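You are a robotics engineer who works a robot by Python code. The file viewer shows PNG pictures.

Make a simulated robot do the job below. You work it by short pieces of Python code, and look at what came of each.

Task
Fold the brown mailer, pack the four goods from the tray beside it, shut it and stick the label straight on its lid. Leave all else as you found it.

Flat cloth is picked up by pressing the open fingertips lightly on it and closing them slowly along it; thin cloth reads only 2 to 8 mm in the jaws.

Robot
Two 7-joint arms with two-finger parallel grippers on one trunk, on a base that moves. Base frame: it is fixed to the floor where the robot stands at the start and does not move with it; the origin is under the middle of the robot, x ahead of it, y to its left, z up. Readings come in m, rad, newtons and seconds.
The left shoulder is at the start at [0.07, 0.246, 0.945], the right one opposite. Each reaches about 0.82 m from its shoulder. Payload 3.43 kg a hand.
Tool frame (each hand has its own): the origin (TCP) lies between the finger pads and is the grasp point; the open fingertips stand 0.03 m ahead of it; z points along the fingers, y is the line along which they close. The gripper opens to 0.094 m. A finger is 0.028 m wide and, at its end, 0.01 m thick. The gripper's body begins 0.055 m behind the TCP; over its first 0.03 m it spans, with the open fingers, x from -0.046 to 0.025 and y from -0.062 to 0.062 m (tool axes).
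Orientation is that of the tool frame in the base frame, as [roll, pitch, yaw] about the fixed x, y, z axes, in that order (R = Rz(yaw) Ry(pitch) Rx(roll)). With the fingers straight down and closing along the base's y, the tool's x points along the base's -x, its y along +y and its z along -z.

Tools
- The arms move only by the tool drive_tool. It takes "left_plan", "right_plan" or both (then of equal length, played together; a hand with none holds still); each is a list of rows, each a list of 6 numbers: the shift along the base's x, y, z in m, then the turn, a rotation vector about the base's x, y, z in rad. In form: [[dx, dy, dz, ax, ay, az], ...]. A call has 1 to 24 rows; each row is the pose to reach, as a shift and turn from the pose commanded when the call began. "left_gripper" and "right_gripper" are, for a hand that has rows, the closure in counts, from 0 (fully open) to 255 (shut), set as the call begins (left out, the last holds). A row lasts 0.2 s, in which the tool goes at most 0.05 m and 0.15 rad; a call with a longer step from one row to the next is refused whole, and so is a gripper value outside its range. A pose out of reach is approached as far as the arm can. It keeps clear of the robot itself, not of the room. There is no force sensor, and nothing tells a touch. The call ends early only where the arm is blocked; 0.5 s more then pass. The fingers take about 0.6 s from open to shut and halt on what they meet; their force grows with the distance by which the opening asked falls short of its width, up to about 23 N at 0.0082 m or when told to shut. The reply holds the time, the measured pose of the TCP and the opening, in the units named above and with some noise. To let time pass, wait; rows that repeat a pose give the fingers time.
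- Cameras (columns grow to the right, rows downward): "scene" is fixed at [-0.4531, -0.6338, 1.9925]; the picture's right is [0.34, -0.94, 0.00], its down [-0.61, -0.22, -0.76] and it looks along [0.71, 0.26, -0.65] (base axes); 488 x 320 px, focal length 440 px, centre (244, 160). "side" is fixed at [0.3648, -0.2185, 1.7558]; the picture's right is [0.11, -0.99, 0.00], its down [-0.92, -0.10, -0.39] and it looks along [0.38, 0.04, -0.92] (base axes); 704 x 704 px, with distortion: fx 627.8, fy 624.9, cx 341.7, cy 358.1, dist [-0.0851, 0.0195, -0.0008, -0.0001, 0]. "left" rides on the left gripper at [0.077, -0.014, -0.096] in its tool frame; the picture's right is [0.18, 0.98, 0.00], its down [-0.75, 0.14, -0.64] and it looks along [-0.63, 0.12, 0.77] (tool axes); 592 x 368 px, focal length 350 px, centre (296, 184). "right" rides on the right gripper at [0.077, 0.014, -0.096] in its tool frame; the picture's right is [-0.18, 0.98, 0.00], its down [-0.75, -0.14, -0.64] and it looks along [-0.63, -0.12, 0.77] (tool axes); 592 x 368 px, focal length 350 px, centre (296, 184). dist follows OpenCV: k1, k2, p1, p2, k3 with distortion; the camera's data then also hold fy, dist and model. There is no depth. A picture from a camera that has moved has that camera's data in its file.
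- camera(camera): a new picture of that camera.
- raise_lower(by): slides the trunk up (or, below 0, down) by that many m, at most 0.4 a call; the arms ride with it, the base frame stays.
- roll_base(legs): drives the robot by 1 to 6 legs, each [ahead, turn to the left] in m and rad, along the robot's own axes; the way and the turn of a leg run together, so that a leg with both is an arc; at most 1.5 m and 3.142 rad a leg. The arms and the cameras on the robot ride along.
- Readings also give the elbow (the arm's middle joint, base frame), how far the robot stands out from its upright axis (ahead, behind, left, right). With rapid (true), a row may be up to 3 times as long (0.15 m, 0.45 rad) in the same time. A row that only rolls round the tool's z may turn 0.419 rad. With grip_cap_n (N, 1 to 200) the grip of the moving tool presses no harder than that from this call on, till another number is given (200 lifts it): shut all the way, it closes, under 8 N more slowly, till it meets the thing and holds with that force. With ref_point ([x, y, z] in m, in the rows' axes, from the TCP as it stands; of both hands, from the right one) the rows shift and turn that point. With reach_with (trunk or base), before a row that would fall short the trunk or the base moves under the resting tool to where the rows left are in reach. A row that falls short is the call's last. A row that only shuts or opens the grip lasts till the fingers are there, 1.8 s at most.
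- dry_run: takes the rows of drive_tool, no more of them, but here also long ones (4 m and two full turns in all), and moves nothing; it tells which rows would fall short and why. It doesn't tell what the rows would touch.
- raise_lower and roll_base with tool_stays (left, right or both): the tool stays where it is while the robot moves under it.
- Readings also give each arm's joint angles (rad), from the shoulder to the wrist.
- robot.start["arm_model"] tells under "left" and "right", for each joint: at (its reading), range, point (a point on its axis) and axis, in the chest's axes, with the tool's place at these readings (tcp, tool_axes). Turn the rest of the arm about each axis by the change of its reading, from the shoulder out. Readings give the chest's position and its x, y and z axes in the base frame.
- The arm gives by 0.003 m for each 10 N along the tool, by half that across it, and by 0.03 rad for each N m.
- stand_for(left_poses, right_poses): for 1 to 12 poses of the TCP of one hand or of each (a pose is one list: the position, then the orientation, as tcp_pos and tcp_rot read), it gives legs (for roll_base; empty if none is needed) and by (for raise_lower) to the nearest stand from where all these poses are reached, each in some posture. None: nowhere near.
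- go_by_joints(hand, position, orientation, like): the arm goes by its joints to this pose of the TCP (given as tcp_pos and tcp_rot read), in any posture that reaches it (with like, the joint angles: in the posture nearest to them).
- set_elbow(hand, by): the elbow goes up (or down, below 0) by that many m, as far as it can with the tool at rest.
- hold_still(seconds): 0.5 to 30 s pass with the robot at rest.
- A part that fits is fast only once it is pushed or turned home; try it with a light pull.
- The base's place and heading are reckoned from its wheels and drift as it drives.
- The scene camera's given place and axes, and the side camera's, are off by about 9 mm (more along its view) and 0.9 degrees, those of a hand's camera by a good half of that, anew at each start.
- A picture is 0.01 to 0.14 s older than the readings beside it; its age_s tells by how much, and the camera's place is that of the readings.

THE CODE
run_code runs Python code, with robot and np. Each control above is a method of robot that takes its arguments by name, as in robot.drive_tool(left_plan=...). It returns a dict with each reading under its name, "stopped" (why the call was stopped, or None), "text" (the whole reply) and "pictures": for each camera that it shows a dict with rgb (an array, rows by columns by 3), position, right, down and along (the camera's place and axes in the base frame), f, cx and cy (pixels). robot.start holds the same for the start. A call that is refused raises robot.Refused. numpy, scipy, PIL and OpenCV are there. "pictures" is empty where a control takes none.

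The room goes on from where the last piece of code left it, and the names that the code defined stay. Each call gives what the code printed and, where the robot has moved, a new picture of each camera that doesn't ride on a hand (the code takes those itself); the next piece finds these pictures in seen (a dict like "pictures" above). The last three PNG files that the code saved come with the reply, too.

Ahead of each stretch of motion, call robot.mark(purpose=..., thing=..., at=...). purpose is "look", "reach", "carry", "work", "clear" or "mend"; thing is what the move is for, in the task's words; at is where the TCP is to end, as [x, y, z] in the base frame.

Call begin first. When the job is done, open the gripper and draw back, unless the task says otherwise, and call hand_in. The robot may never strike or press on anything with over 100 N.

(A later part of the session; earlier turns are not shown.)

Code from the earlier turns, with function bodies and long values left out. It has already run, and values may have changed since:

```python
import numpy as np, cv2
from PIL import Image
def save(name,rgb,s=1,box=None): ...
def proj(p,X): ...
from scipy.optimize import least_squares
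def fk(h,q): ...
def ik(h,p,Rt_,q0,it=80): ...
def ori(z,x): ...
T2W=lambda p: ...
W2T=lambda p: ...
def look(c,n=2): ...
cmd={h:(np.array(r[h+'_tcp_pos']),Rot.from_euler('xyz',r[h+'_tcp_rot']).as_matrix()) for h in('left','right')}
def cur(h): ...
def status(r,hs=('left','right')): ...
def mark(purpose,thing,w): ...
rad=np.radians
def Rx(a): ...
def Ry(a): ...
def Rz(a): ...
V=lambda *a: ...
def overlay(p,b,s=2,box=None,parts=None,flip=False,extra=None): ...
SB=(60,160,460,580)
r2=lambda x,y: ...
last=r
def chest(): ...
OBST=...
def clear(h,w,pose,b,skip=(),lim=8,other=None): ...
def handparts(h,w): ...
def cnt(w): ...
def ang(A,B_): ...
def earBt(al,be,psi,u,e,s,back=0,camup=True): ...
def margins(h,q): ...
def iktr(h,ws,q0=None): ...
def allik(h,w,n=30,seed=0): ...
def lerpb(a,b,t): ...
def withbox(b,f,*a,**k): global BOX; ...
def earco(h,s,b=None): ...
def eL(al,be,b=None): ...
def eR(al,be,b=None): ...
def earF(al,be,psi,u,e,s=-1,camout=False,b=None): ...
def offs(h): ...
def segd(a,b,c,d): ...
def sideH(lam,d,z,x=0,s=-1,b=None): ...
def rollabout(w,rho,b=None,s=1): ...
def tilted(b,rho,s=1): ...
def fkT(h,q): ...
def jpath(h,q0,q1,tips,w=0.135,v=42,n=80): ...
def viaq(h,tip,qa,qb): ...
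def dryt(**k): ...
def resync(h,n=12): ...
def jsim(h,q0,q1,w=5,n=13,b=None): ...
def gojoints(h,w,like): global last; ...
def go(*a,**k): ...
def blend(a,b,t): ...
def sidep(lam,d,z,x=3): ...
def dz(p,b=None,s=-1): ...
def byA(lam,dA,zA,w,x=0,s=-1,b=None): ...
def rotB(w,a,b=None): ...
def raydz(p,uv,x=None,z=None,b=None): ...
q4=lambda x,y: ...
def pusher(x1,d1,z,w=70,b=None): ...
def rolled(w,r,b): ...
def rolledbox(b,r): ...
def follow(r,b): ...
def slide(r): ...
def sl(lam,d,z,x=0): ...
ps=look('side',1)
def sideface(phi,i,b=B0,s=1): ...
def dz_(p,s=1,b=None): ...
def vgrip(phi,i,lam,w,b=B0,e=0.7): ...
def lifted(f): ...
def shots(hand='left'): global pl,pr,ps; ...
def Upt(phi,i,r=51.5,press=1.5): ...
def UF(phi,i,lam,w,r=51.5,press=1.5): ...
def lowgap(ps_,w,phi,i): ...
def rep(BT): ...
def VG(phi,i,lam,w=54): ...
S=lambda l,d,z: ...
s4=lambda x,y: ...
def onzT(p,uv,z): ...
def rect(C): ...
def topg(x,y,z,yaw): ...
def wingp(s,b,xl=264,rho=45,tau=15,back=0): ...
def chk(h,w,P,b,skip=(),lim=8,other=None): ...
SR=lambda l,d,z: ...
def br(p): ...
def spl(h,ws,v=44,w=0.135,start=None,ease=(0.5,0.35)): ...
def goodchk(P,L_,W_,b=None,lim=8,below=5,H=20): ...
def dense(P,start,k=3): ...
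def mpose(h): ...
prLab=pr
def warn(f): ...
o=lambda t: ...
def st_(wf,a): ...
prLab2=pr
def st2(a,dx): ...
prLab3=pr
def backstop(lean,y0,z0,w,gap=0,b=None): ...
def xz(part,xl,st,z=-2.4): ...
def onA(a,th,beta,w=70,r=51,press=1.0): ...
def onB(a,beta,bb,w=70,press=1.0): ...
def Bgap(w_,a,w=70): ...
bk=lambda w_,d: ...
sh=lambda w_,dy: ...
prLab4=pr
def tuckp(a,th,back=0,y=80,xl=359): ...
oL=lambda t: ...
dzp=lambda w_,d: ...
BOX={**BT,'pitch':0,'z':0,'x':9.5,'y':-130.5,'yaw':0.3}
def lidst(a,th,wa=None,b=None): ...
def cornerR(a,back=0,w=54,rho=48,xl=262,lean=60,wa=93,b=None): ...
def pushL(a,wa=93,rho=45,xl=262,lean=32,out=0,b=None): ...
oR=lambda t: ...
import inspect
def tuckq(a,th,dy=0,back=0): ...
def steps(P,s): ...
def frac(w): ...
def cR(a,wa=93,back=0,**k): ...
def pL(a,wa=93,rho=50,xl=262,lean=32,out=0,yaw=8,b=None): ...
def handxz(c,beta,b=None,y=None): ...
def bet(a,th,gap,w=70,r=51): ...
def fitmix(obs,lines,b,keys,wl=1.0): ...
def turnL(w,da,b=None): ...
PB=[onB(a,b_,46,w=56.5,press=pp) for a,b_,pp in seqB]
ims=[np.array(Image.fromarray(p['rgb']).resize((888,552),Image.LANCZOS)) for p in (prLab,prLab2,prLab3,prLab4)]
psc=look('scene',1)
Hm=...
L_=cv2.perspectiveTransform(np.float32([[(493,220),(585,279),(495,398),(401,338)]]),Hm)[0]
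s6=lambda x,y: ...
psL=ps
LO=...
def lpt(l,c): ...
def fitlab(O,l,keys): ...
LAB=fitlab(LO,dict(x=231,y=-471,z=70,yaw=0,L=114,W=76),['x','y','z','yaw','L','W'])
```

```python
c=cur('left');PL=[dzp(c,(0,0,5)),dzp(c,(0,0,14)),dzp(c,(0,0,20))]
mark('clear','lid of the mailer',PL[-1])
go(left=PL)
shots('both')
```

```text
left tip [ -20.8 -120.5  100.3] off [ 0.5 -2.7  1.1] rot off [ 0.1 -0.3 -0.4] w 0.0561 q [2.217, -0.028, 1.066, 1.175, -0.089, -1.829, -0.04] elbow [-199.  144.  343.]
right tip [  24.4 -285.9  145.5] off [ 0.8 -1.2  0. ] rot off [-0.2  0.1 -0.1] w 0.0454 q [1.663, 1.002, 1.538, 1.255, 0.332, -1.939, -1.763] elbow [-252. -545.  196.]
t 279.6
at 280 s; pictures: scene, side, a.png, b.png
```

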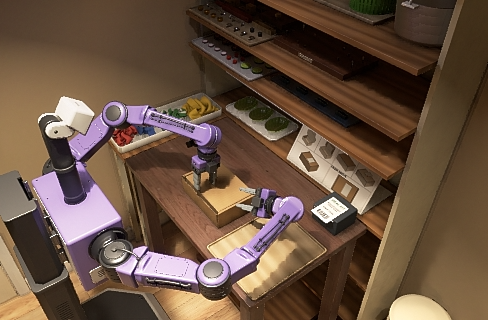

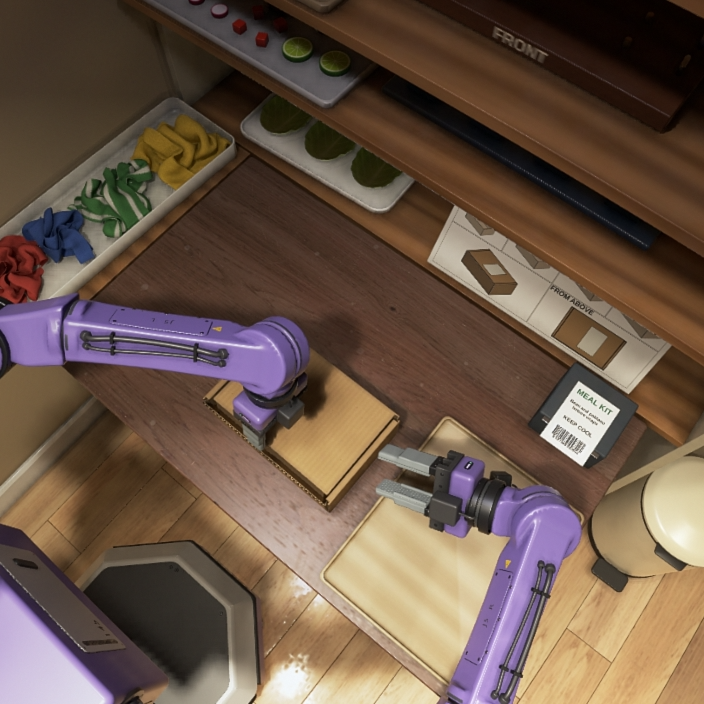

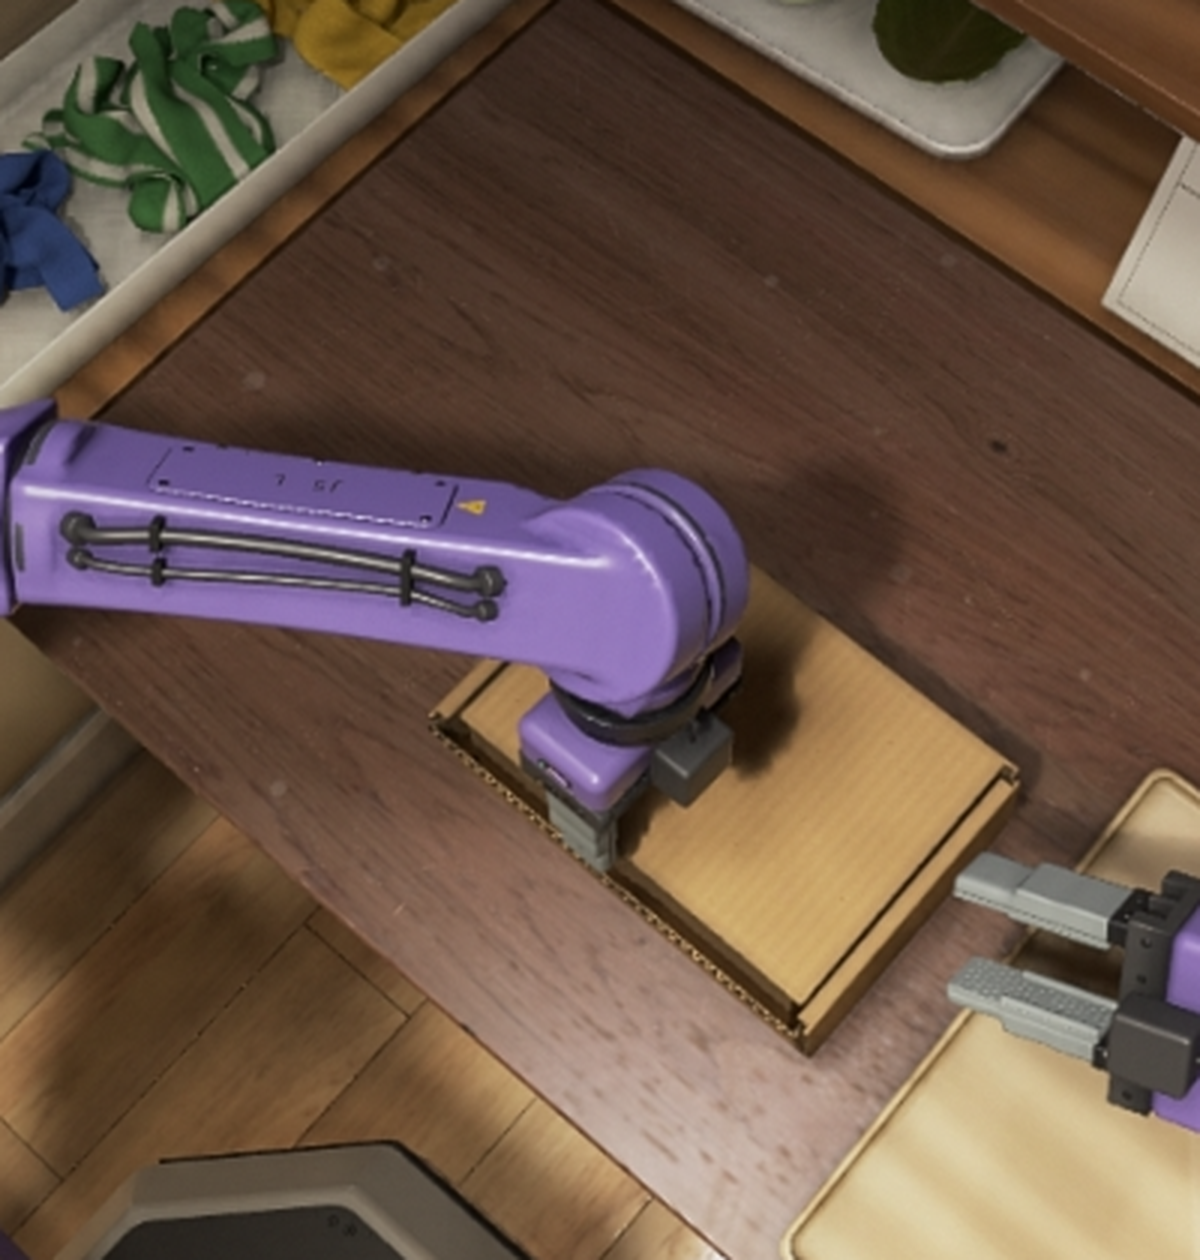

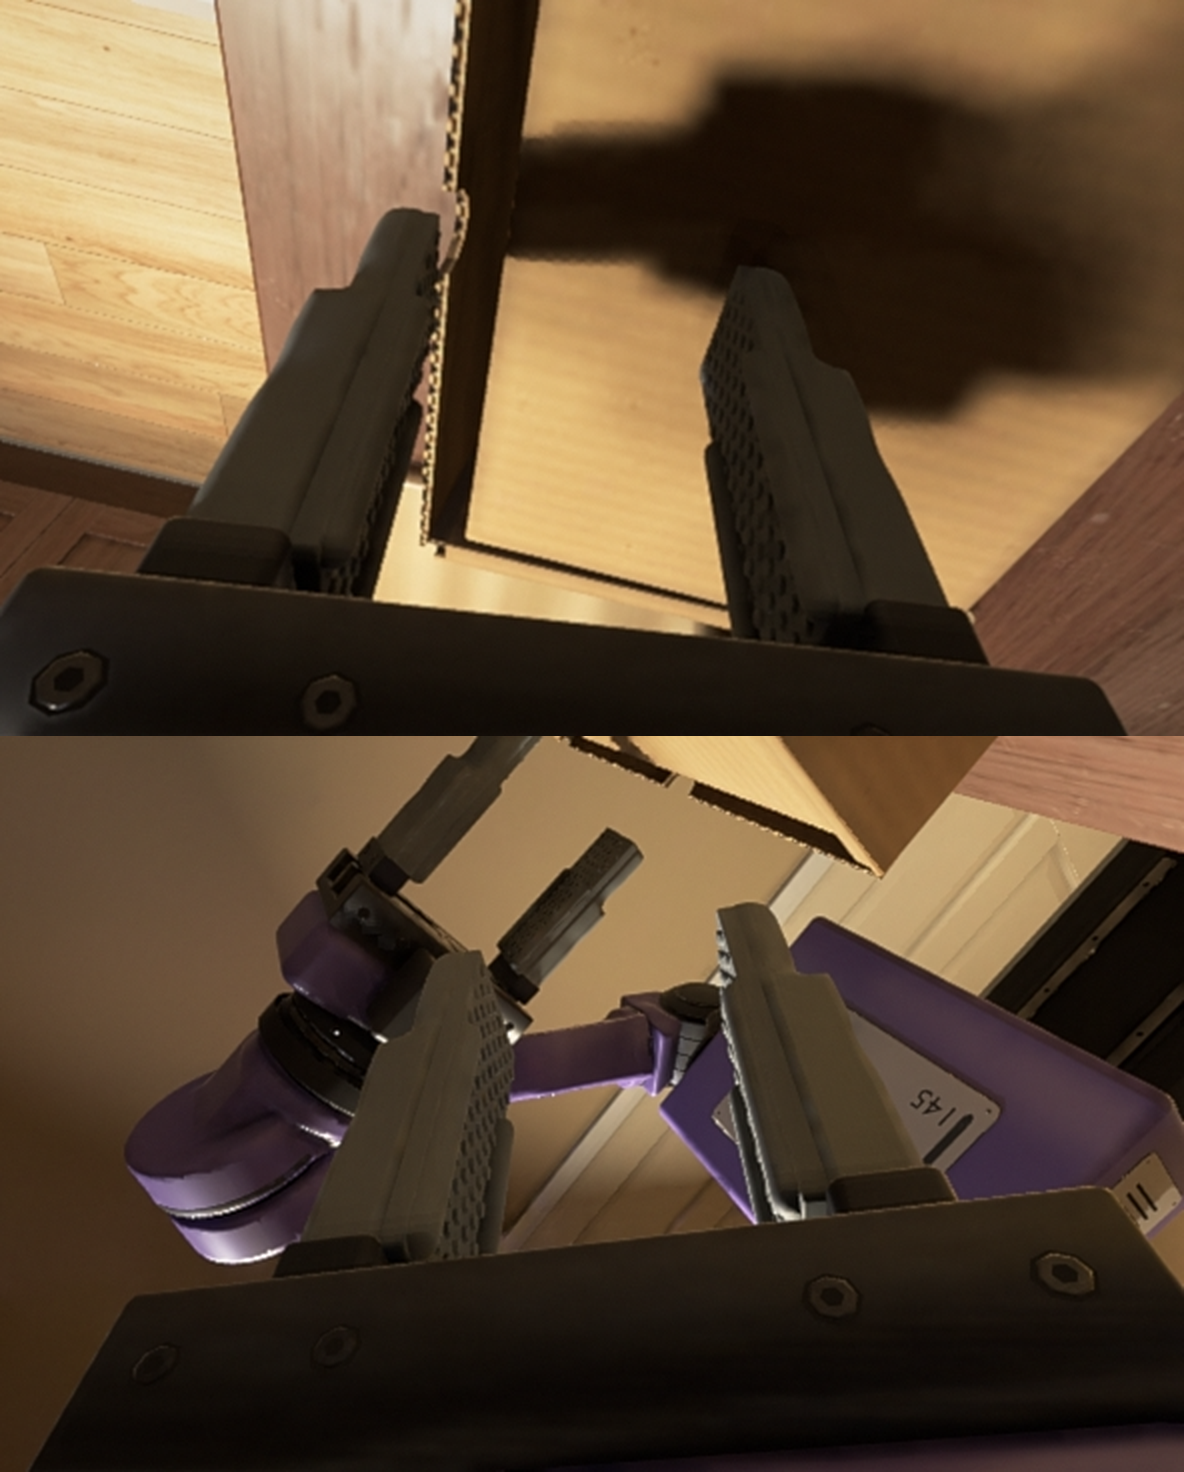

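```python
BOX.update(lid=98.3,tuck=84,wL=88,wR=88)
def hor(x,y,z,p=8,yaw=0): return (V(x,y,z),Rz(yaw)@ori((np.cos(rad(p)),0,-np.sin(rad(p))),(0,-1,0)))
def prs(x,y,z,lx=10,ly=12):
    zz=V(np.tan(rad(lx)),-np.tan(rad(ly)),-1);zz/=np.linalg.norm(zz);xx=V(0,1,0)-zz*zz[1];return (V(x,y,z),ori(zz,xx/np.linalg.norm(xx)))
for dz in (0,60,100,130):
    r0=dzp(cur('right'),(0,0,dz));l0=dzp(cur('left'),(0,0,dz))
    P=spl('right',[hor(205,-473,80)],start=r0)+[hor(249,-473,71),hor(200,-473,120),hor(120,-380,135),hor(40,-230,130),hor(1,-149,110),hor(1,-149,92,12),hor(-40,-149,98,12)]
    E,Q,EL,WR=iktr('right',[dzp(w,(0,0,-dz)) for w in dense(P,r0,2)]);print(dz,'R',(E[1::2]*1000).round(0));print(Q[[-15,-3,-1]].round(2),(EL[[-15,-3,-1]]+V(0,0,dz)).round(0),[round(float(np.linalg.norm(x-V(-440,-313,182)))) for x in WR[[-15,-3,-1]]])
    for lx,ly in((0,0),(10,0),(10,12)):
        P=[prs(50,-90,130,lx,ly),prs(88,-149,79,lx,ly),prs(0,-149,78,lx,ly)]
        E,Q,EL,WR=iktr('left',[dzp(w,(0,0,-dz)) for w in dense(P,l0,3)]);print('  L',lx,ly,(E[2::3]*1000).round(0),Q[5].round(2))
```

```text
0 R [0. 0. 0. 0. 0. 0. 0. 0. 0. 0. 0. 0. 0. 0. 0. 0. 0. 0. 0. 0. 0. 6.]
[[ 0.76  1.19  2.35  1.71 -2.84 -0.51 -0.29]
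 [ 0.72  0.58  2.1   2.41 -2.79 -1.99  0.18]
 [ 0.69  0.54  2.06  2.51 -2.77 -2.17  0.25]] [[-332. -577.  104.]
 [-254. -452.   -2.]
 [-257. -441.  -12.]] [462, 282, 256]
  L 0 0 [0. 3. 0.] [ 1.79 -0.38  1.57  0.31 -0.68 -2.15 -0.12]
  L 10 0 [0. 0. 0.] [ 2.07 -0.23  1.01  0.81 -0.4  -1.65 -0.21]
  L 10 12 [0. 0. 0.] [ 2.08 -0.04  1.08  1.02 -0.47 -1.41 -0.3 ]
60 R [0. 0. 0. 0. 0. 0. 0. 0. 0. 0. 0. 0. 0. 0. 0. 0. 0. 0. 0. 0. 0. 0.]
[[ 2.15  0.95  0.38  1.65 -0.76  0.74 -2.26]
 [ 2.18  0.27  0.74  2.36 -0.25  1.91 -2.89]
 [ 2.23  0.22  0.77  2.47 -0.24  2.05 -2.89]] [[-270. -544.  315.]
 [-190. -374.  386.]
 [-195. -358.  400.]] [475, 298, 266]
  L 0 0 [0. 0. 0.] [ 1.84 -0.36  0.99  0.46 -0.27 -1.85 -0.27]
  L 10 0 [0. 0. 0.] [ 2.   -0.21  0.97  0.89 -0.51 -1.5  -0.22]
  L 10 12 [0. 0. 0.] [ 2.   -0.03  1.04  1.08 -0.58 -1.27 -0.32]
100 R [0. 0. 0. 0. 0. 0. 0. 0. 0. 0. 0. 0. 0. 0. 0. 0. 0. 0. 0. 0. 0. 0.]
[[ 1.47  1.18  1.21  1.58 -0.77  0.6  -2.6 ]
 [ 1.99  0.3   0.73  2.3  -0.44  2.01 -2.98]
 [ 2.05  0.22  0.73  2.41 -0.45  2.18 -2.98]] [[-298. -572.  257.]
 [-168. -380.  377.]
 [-170. -358.  393.]] [487, 314, 283]
  L 0 0 [0. 0. 0.] [ 1.79 -0.34  0.97  0.51 -0.34 -1.74 -0.3 ]
  L 10 0 [0. 0. 0.] [ 1.94 -0.21  0.94  0.91 -0.57 -1.42 -0.23]
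  L 10 12 [0. 0. 0.] [ 1.94 -0.04  1.01  1.1  -0.65 -1.19 -0.33]
130 R [0. 0. 0. 0. 0. 0. 0. 0. 0. 0. 0. 0. 0. 0. 0. 0. 0. 0. 0. 0. 0. 0.]
[[ 0.84  1.13  1.94  1.53 -0.78  0.48 -2.8 ]
 [ 1.9   0.27  0.7   2.24 -0.52  2.05 -2.97]
 [ 1.95  0.18  0.69  2.35 -0.54  2.23 -2.98]] [[-316. -566.  220.]
 [-159. -372.  382.]
 [-159. -348.  397.]] [499, 329, 299]
  L 0 0 [0. 0. 0.] [ 1.74 -0.34  0.95  0.51 -0.39 -1.68 -0.32]
  L 10 0 [0. 0. 0.] [ 1.89 -0.22  0.92  0.91 -0.61 -1.36 -0.23]
  L 10 12 [0. 0. 0.] [ 1.89 -0.05  0.99  1.1  -0.69 -1.13 -0.34]
at 280 s; pictures: none, as the robot has not moved
```

```python
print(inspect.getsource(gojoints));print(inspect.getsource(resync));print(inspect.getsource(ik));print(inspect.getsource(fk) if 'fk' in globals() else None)
def hor(x,y,z,p=8,yaw=0): return (V(x,y,z),Rz(yaw)@ori((np.cos(rad(p)),0,-np.sin(rad(p))),(0,1,0)))
dz=100
P=[hor(200,-473,80),hor(249,-473,71),hor(200,-473,120),hor(120,-380,135),hor(40,-230,130),hor(1,-149,110),hor(1,-149,92,12),hor(-40,-149,98,12)]
E,Q,EL,WR=iktr('right',[dzp(w,(0,0,-dz)) for w in [P[0]]*3+dense(P[1:],P[0],4)],q0=[1.6,1.15,1.1,1.6,-0.7,0.7,0.5]);print((E[2::4]*1000).round(0));print(Q[2::4].round(2));print((EL[2::4]+V(0,0,dz)).round(0))
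qPre=Q[2]
```

```text
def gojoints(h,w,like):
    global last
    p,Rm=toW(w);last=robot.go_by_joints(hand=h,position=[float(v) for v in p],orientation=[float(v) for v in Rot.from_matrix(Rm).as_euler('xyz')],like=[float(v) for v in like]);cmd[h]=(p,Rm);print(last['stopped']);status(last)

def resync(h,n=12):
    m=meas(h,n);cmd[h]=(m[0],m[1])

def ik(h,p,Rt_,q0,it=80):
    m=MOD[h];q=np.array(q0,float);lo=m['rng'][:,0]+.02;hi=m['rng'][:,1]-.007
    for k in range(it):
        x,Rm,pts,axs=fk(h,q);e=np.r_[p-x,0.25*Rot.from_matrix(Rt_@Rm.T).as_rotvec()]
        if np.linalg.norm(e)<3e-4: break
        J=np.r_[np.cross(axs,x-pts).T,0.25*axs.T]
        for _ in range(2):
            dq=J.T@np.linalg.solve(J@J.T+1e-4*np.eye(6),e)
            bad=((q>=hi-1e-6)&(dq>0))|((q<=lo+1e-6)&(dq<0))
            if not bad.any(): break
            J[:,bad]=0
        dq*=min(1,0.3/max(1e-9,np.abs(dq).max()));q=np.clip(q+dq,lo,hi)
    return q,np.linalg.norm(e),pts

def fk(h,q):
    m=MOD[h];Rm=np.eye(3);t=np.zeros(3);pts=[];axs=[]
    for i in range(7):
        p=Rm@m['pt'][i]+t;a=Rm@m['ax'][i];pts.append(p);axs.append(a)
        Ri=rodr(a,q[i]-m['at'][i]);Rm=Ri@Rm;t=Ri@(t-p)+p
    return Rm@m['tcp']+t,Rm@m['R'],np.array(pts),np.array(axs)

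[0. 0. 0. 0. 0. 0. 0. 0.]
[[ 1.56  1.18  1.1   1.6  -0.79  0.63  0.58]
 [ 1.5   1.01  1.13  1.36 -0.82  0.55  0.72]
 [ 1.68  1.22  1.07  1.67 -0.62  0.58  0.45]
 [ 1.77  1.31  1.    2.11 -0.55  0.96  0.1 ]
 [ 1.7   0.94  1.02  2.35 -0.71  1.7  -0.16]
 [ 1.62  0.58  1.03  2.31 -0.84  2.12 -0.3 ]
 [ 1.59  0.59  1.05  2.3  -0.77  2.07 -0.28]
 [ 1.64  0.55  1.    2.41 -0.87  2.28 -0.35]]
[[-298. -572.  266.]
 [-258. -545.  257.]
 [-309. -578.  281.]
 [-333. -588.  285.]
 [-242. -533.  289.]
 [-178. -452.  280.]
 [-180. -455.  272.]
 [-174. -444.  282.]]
at 280 s; pictures: none, as the robot has not moved
```

```python
def fkT(h,q,dz=0):
    cp,cRm=chest();x,Rm,pts,_=fk(h,q);p=cp+cRm@x;Rw=cRm@Rm
    R0=np.array([(W2T(p+Rw[:,i]*0.1)-W2T(p))/100 for i in range(3)]).T
    return (W2T(p+Rw[:,2]*0.03)+V(0,0,dz),R0)
q0=np.array(last['right_joint angles']);print(fkT('right',q0)[0],mpose('right')[0])
for t in np.linspace(0,1,11):
    w=fkT('right',q0+(qPre-q0)*t,100);print(round(t,1),w[0].round(0),w[1][:,2].round(2),w[1][:,0].round(2),clear('right',46,w,BOX,lim=25,other=('left',56,dzp(cur('left'),(0,0,100)))))
```

```text
[  22.96 -285.21  145.3 ] [  24.37 -285.92  145.5 ]
0.0 [  23. -285.  245.] [-0.24  0.91 -0.33] [ 0.8 -0.  -0.6] []
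0.1 [  52. -277.  225.] [-0.09  0.94 -0.32] [ 0.53 -0.23 -0.82] []
0.2 [  84. -276.  201.] [ 0.08  0.94 -0.34] [ 0.18 -0.35 -0.92] []
0.3 [ 115. -283.  174.] [ 0.25  0.9  -0.36] [-0.16 -0.33 -0.93] []
0.4 [ 145. -298.  147.] [ 0.42  0.82 -0.39] [-0.45 -0.19 -0.87] []
0.5 [ 170. -320.  123.] [ 0.57  0.71 -0.4 ] [-0.62  0.05 -0.78] []
0.6 [ 190. -348.  102.] [ 0.71  0.58 -0.4 ] [-0.66  0.33 -0.68] []
0.7 [ 203. -379.   88.] [ 0.82  0.44 -0.37] [-0.57  0.6  -0.55] []
0.8 [ 209. -411.   80.] [ 0.9   0.29 -0.32] [-0.4   0.82 -0.41] ['f-/tray 24']
0.9 [ 208. -443.   77.] [ 0.96  0.14 -0.24] [-0.19  0.96 -0.22] ['f-/tray 20']
1.0 [ 200. -473.   80.] [ 0.99 -0.   -0.14] [ 0.  1. -0.] ['f-/tray 23', 'rail/tray 24']
at 280 s; pictures: none, as the robot has not moved
```

```python
wPre=hor(192,-473,82)
mark('reach','label on the dispenser',wPre)
last=robot.raise_lower(by=0.10);print(last['stopped'])
for h in('left','right'):
    cmd[h]=(cmd[h][0]+V(0,0,0.10),cmd[h][1])
status(last)
gojoints('right',wPre,qPre)
SB0=SB;ps=look('side',1);pr=look('right',1);pl=look('left',1)
save('a.png',ps['rgb'],3,(170,290,680,620));save('b.png',pr['rgb'],2)
```

```text
None
left tip [ -20.7 -119.8  199.3] off [ 0.6 -2.   0.1] rot off [ 0.2 -0.3 -0.4] w 0.0561 q [2.203, -0.021, 1.086, 1.178, -0.106, -1.836, -0.026] elbow [-196.  145.  442.]
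right tip [  22.6 -286.7  245.4] off [-1.1 -2.  -0.1] rot off [-0.2  0.2 -0.1] w 0.0454 q [1.662, 1.002, 1.541, 1.253, 0.33, -1.941, -1.763] elbow [-254. -542.  294.]
None
left tip [ -20.7 -119.6  199.7] off [ 0.5 -1.8  0.5] rot off [ 0.2 -0.3 -0.4] w 0.0561 q [2.206, -0.021, 1.087, 1.175, -0.101, -1.843, -0.024] elbow [-196.  145.  439.]
right tip [ 192.5 -473.4   82.1] off [ 0.5 -0.4  0.1] rot off [-0.2 -0.   0.1] w 0.0454 q [1.6, 1.203, 1.063, 1.646, -0.773, 0.632, 0.564] elbow [-307. -579.  268.]
at 285 s; pictures: scene, side, a.png, b.png
```

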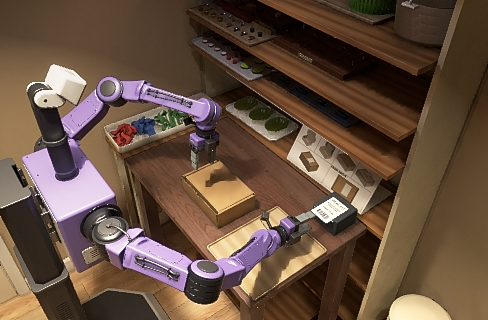

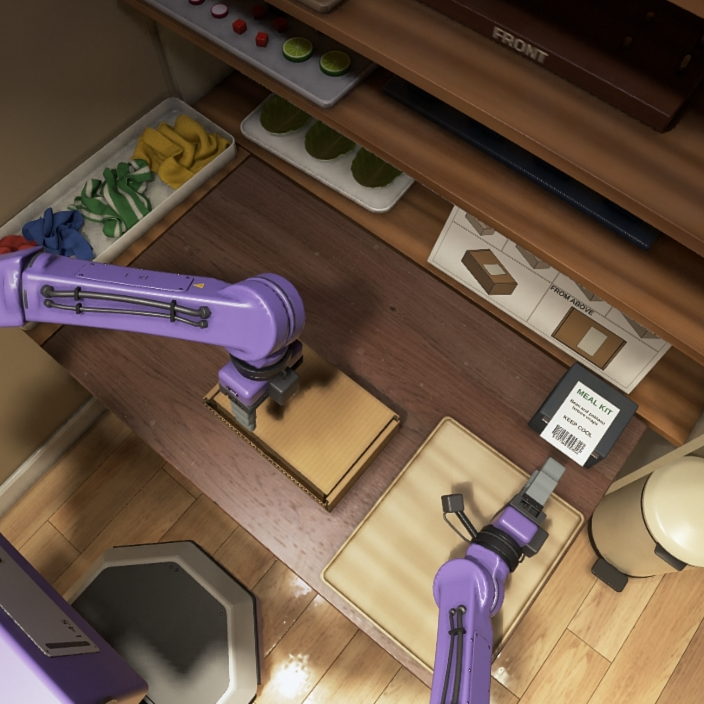

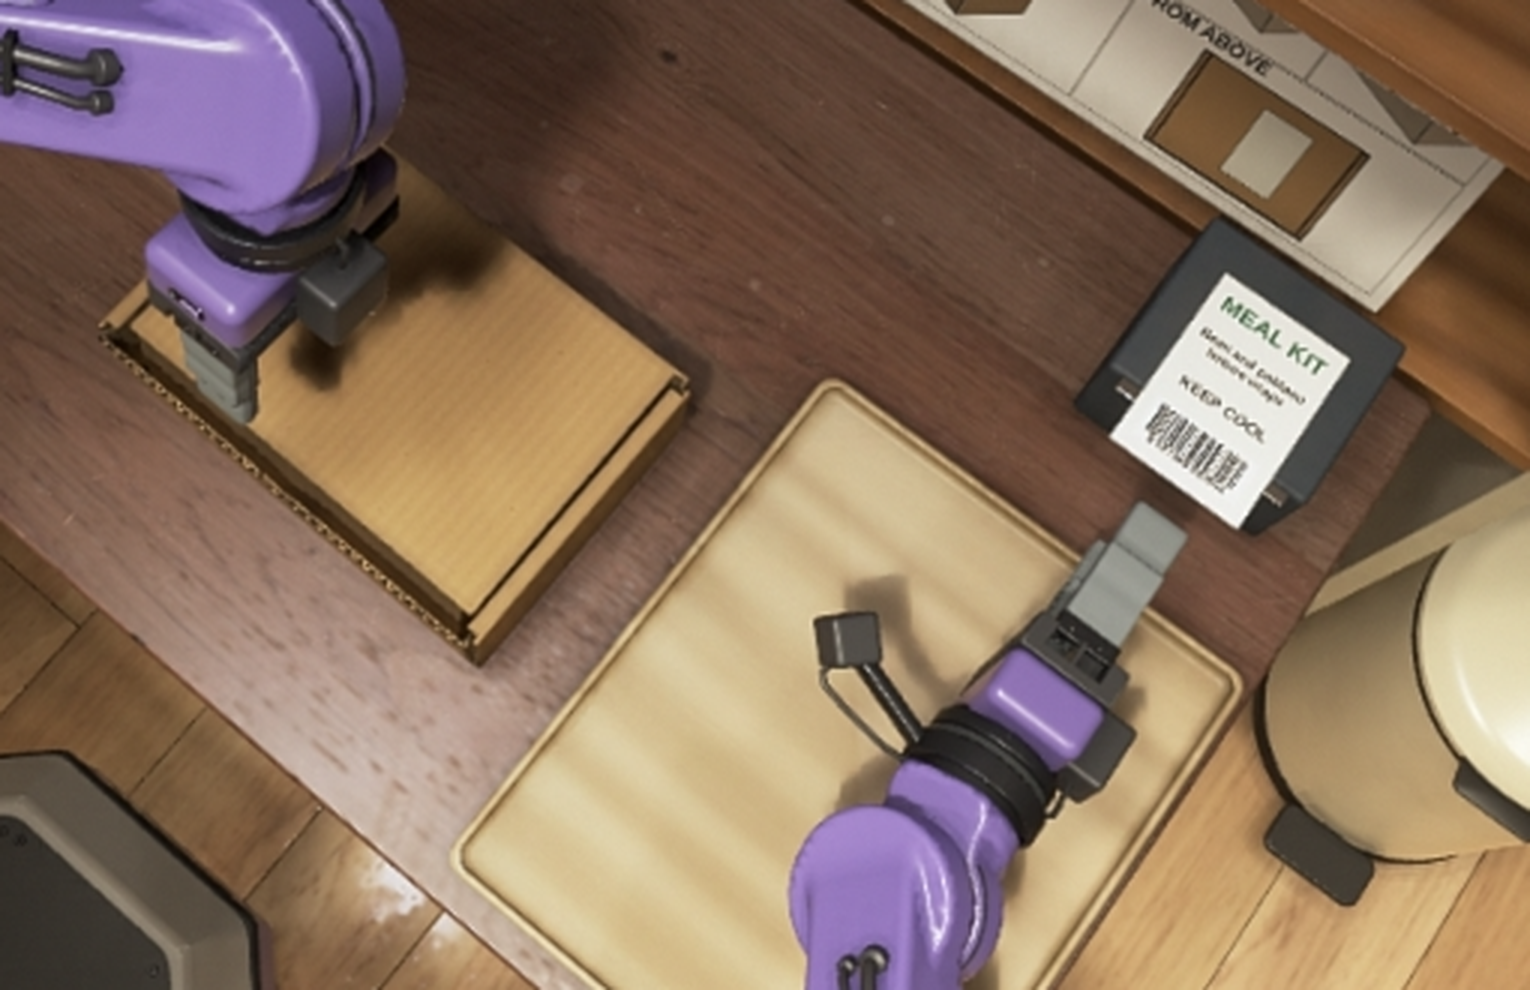

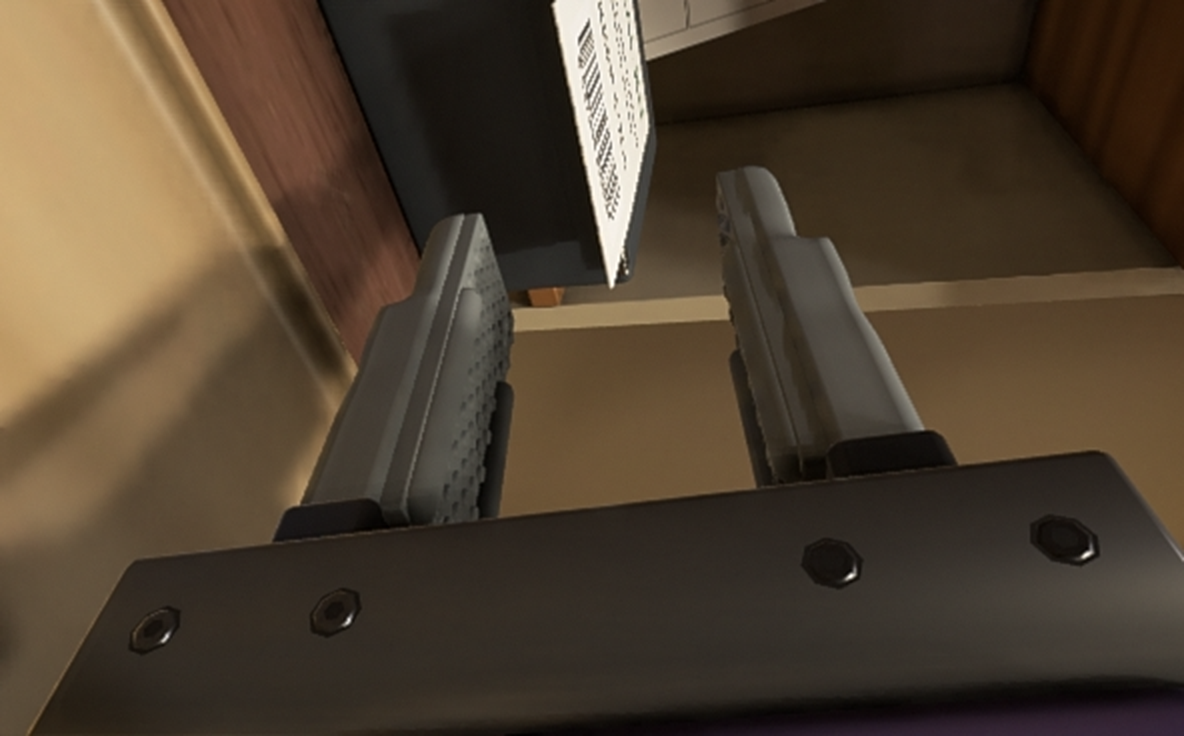

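```python
prLab5=pr
O=[(pr,r2(552,3),(0,1)),(pr,r2(611,289),(0,-1)),(pr,r2(650,122),(1,-1))]
L1=fitlab(O+LO[:4],{**LAB,'L':115,'W':76.5},['x','y','z','yaw']);print(L1)
L2=fitlab(O+LO[:4],L1,['x','y','z','yaw','pitch','L','W']);print(L2)
L3=fitlab(O,{**L1,'yaw':0.3},['x','y','z']);print(L3)
save('b.png',pr['rgb'],6,(240,0,380,170))
# side camera check on the hand itself
m=mpose('right');top=[m[0]+m[1]@V(sx*13,22.7+10,-1) for sx in(1,-1)]
Image.fromarray(overlay(ps,None,8,(510,420,610,500),extra=top+[lpt(L1,c) for c in((0,1),(0,-1))])).save('a.png')
```

```text
res [ 1.6  2.   0.2 -0.8 -2.1  3.1 -2.  -1.7 -2.2 -1.8 -2.7 -2.8 -1.3 -2.5]
{'x': 234.49, 'y': -470.95, 'z': 71.33, 'yaw': -0.01, 'L': 115, 'W': 76.5}
res [ 0.4  1.5 -0.3  0.4  0.   2.8 -2.  -2.7 -1.2 -2.5 -2.1 -2.5 -1.6 -2.5]
{'x': 234.62, 'y': -471.34, 'z': 70.85, 'yaw': 0.32, 'L': 115.79, 'W': 77.87, 'pitch': 1.03}
res [ 0.8 -0.8  0.2 -0.1 -1.9  1.7]
{'x': 230.55, 'y': -468.87, 'z': 72.2, 'yaw': 0.3, 'L': 115, 'W': 76.5}
at 285 s; pictures: b.png, a.png
```

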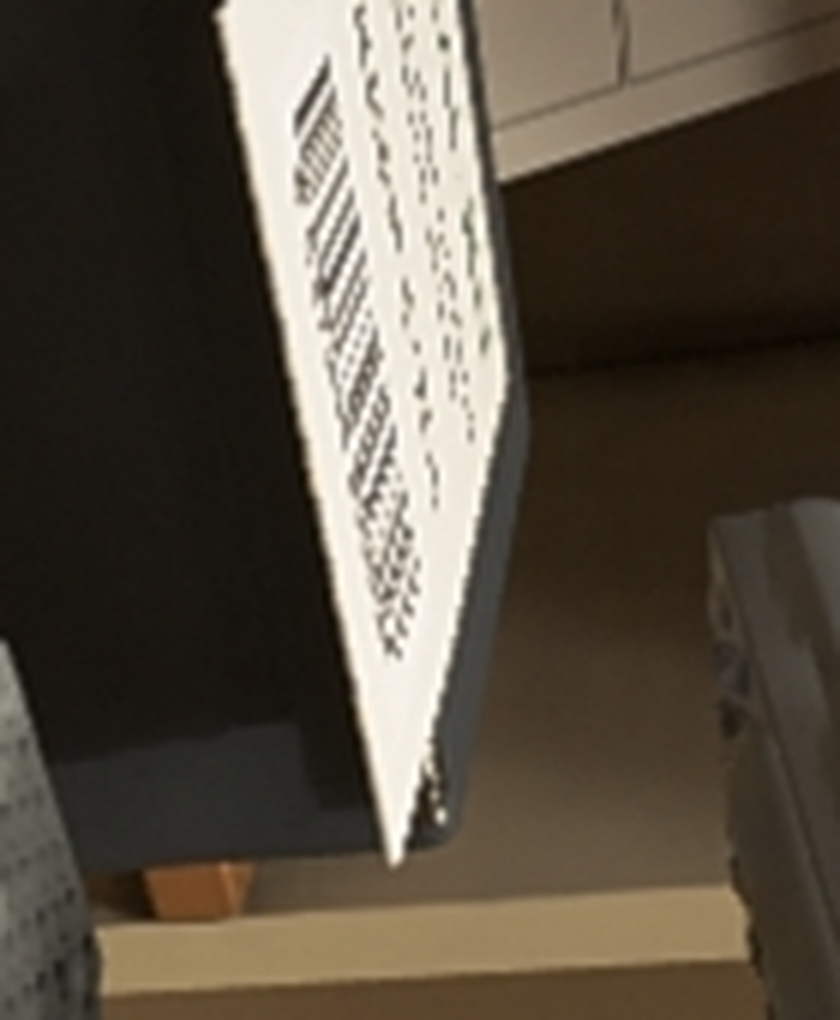

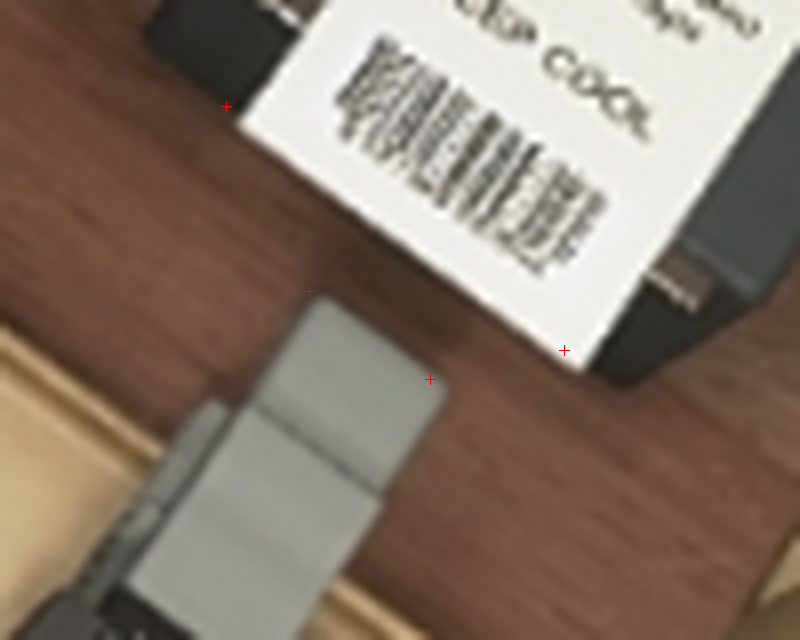

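```python
wK=hor(250,-472.5,70.8,5)
PK=spl('right',[hor(222,-472.7,73.5,5.5),wK],v=24)
for w in PK: print(w[0].round(1),clear('right',26,w,BOX,lim=6),min((v[0]@w[1].T+w[0])[:,2].min() for v in handparts('right',26).values()).round(1))
mark('reach','label on the dispenser',wK)
go(right=PK,rg=cnt(26))
pr=look('right',1);ps=look('side',1);save('b.png',pr['rgb'],2);save('a.png',ps['rgb'],6,(510,360,650,520))
```

```text
[ 201.7 -472.9   78.5] [] 43.5
[ 221.9 -472.7   73.5] [] 35.9
[ 242.7 -472.5   71.1] [] 32.9
[ 250.  -472.5   70.8] ['f-/disp 1'] 32.4
left tip [ -20.8 -119.7  199.7] off [ 0.5 -1.9  0.5] rot off [ 0.2 -0.3 -0.4] w 0.0561 q [2.206, -0.021, 1.087, 1.175, -0.101, -1.843, -0.024] elbow [-196.  145.  439.]
right tip [ 249.7 -472.7   70.8] off [-0.3 -0.2  0. ] rot off [-0.   0.1  0.2] w 0.0259 q [1.497, 0.99, 1.11, 1.335, -0.939, 0.62, 0.815] elbow [-256. -541.  251.]
t 286.6
at 287 s; pictures: scene, side, b.png, a.png
```

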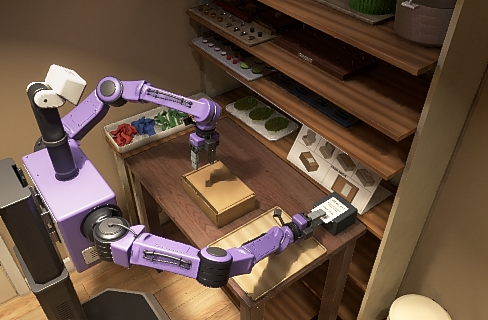

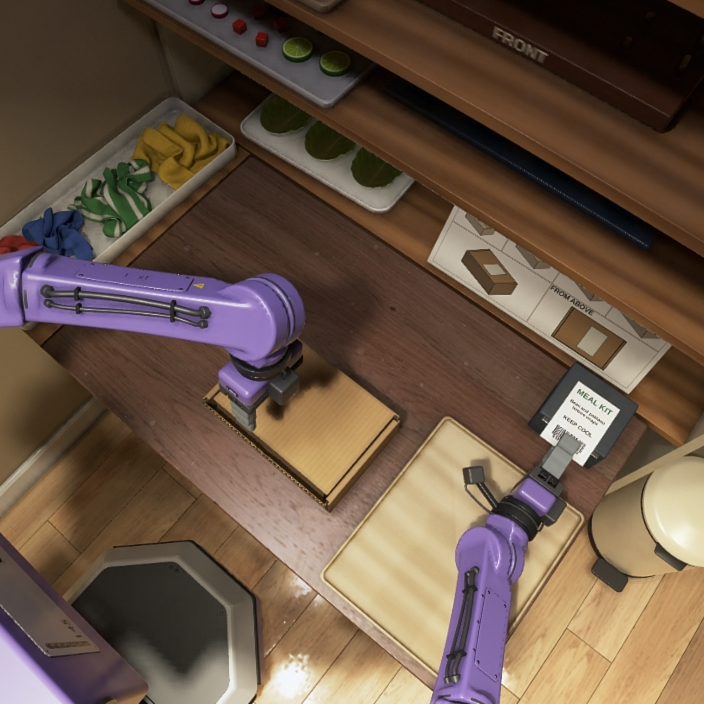

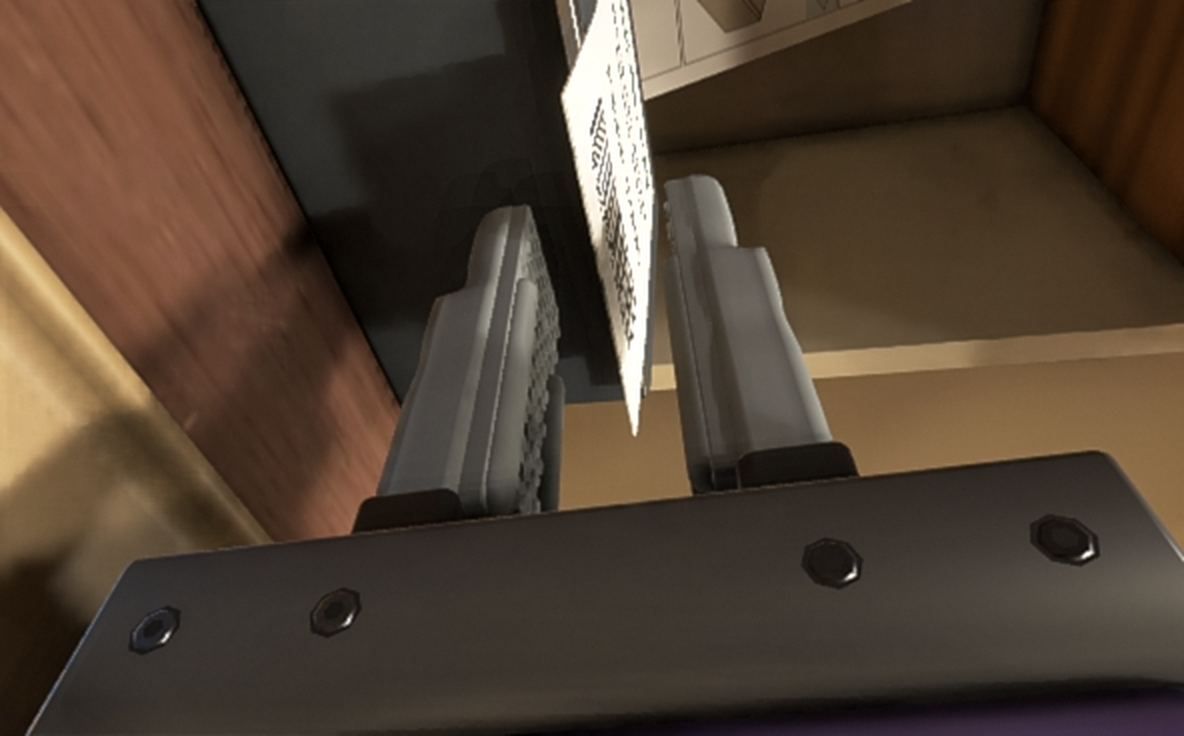

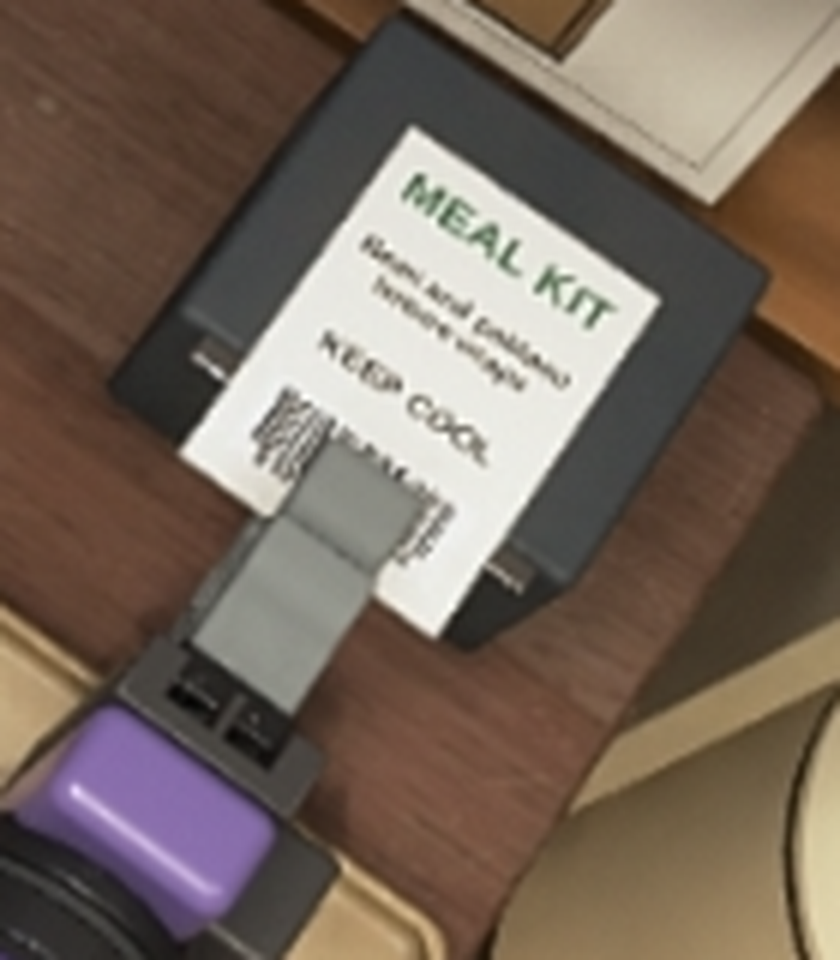

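```python
prLab6=pr
O2=[(pr,r2(562,95),(0,1)),(pr,r2(635,435),(0,-1)),(pr,r2(655,192),(1,-1))]
L4=fitlab(O+O2,{**L1,'W':76.2,'L':114.3},['x','y','z','yaw']);print(L4)
L5=fitlab(O+O2,L4,['x','y','z','yaw','W','pitch']);print(L5)
print(mpose('right')[0])
save('b.png',pr['rgb'],8,(230,0,380,160))
# peel bar: where the label's left edge leaves it
print(onzT(pr,r2(571,70),70),onzT(pr,r2(583,45),71.5))
```

```text
res [-0.2  0.4 -0.4  0.2 -2.5  1.1  1.4 -0.6  1.1  0.3 -2.  -0.8]
{'x': 229.77, 'y': -468.86, 'z': 71.92, 'yaw': 0.74, 'L': 114.3, 'W': 76.2}
res [-0.7  0.6 -0.8  0.1 -0.5  1.   0.6 -0.5  0.5 -0.   0.4 -1. ]
{'x': 230.35, 'y': -469.14, 'z': 71.54, 'yaw': 0.71, 'L': 114.3, 'W': 76.34, 'pitch': 0.97}
[ 249.72 -472.68   70.81]
[ 249.11 -433.46   70.  ] [ 258.04 -432.13   71.5 ]
at 287 s; pictures: b.png
```

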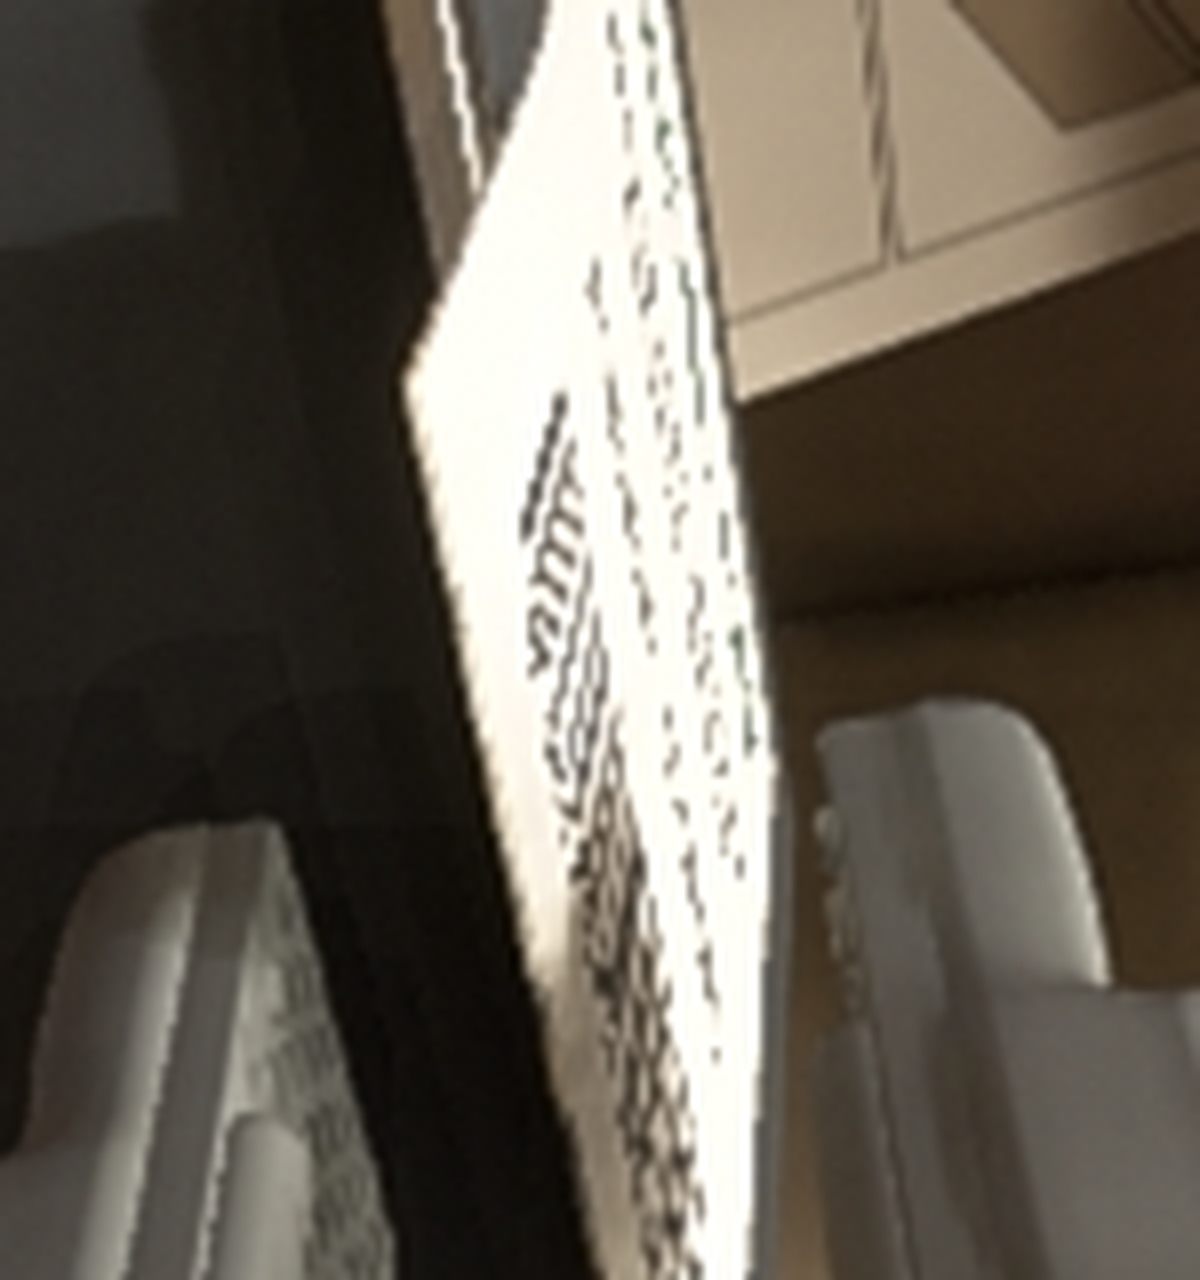

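```python
go(right=[cur('right')],rg=255)
pr=look('right',1);ps=look('side',1);save('b.png',pr['rgb'],2);save('a.png',ps['rgb'],6,(510,360,650,520))
```

```text
left tip [ -21.9 -118.9  198.8] off [-0.7 -1.1 -0.4] rot off [ 0.1 -0.4 -0.3] w 0.0561 q [2.206, -0.021, 1.087, 1.175, -0.101, -1.843, -0.024] elbow [-196.  145.  439.]
right tip [ 249.8 -473.8   72.3] off [-0.2 -1.3  1.5] rot off [-0.1 -0.5  0. ] w 0.0002 q [1.497, 0.988, 1.112, 1.332, -0.948, 0.623, 0.819] elbow [-255. -544.  252.]
t 287.1
at 287 s; pictures: scene, side, b.png, a.png
```

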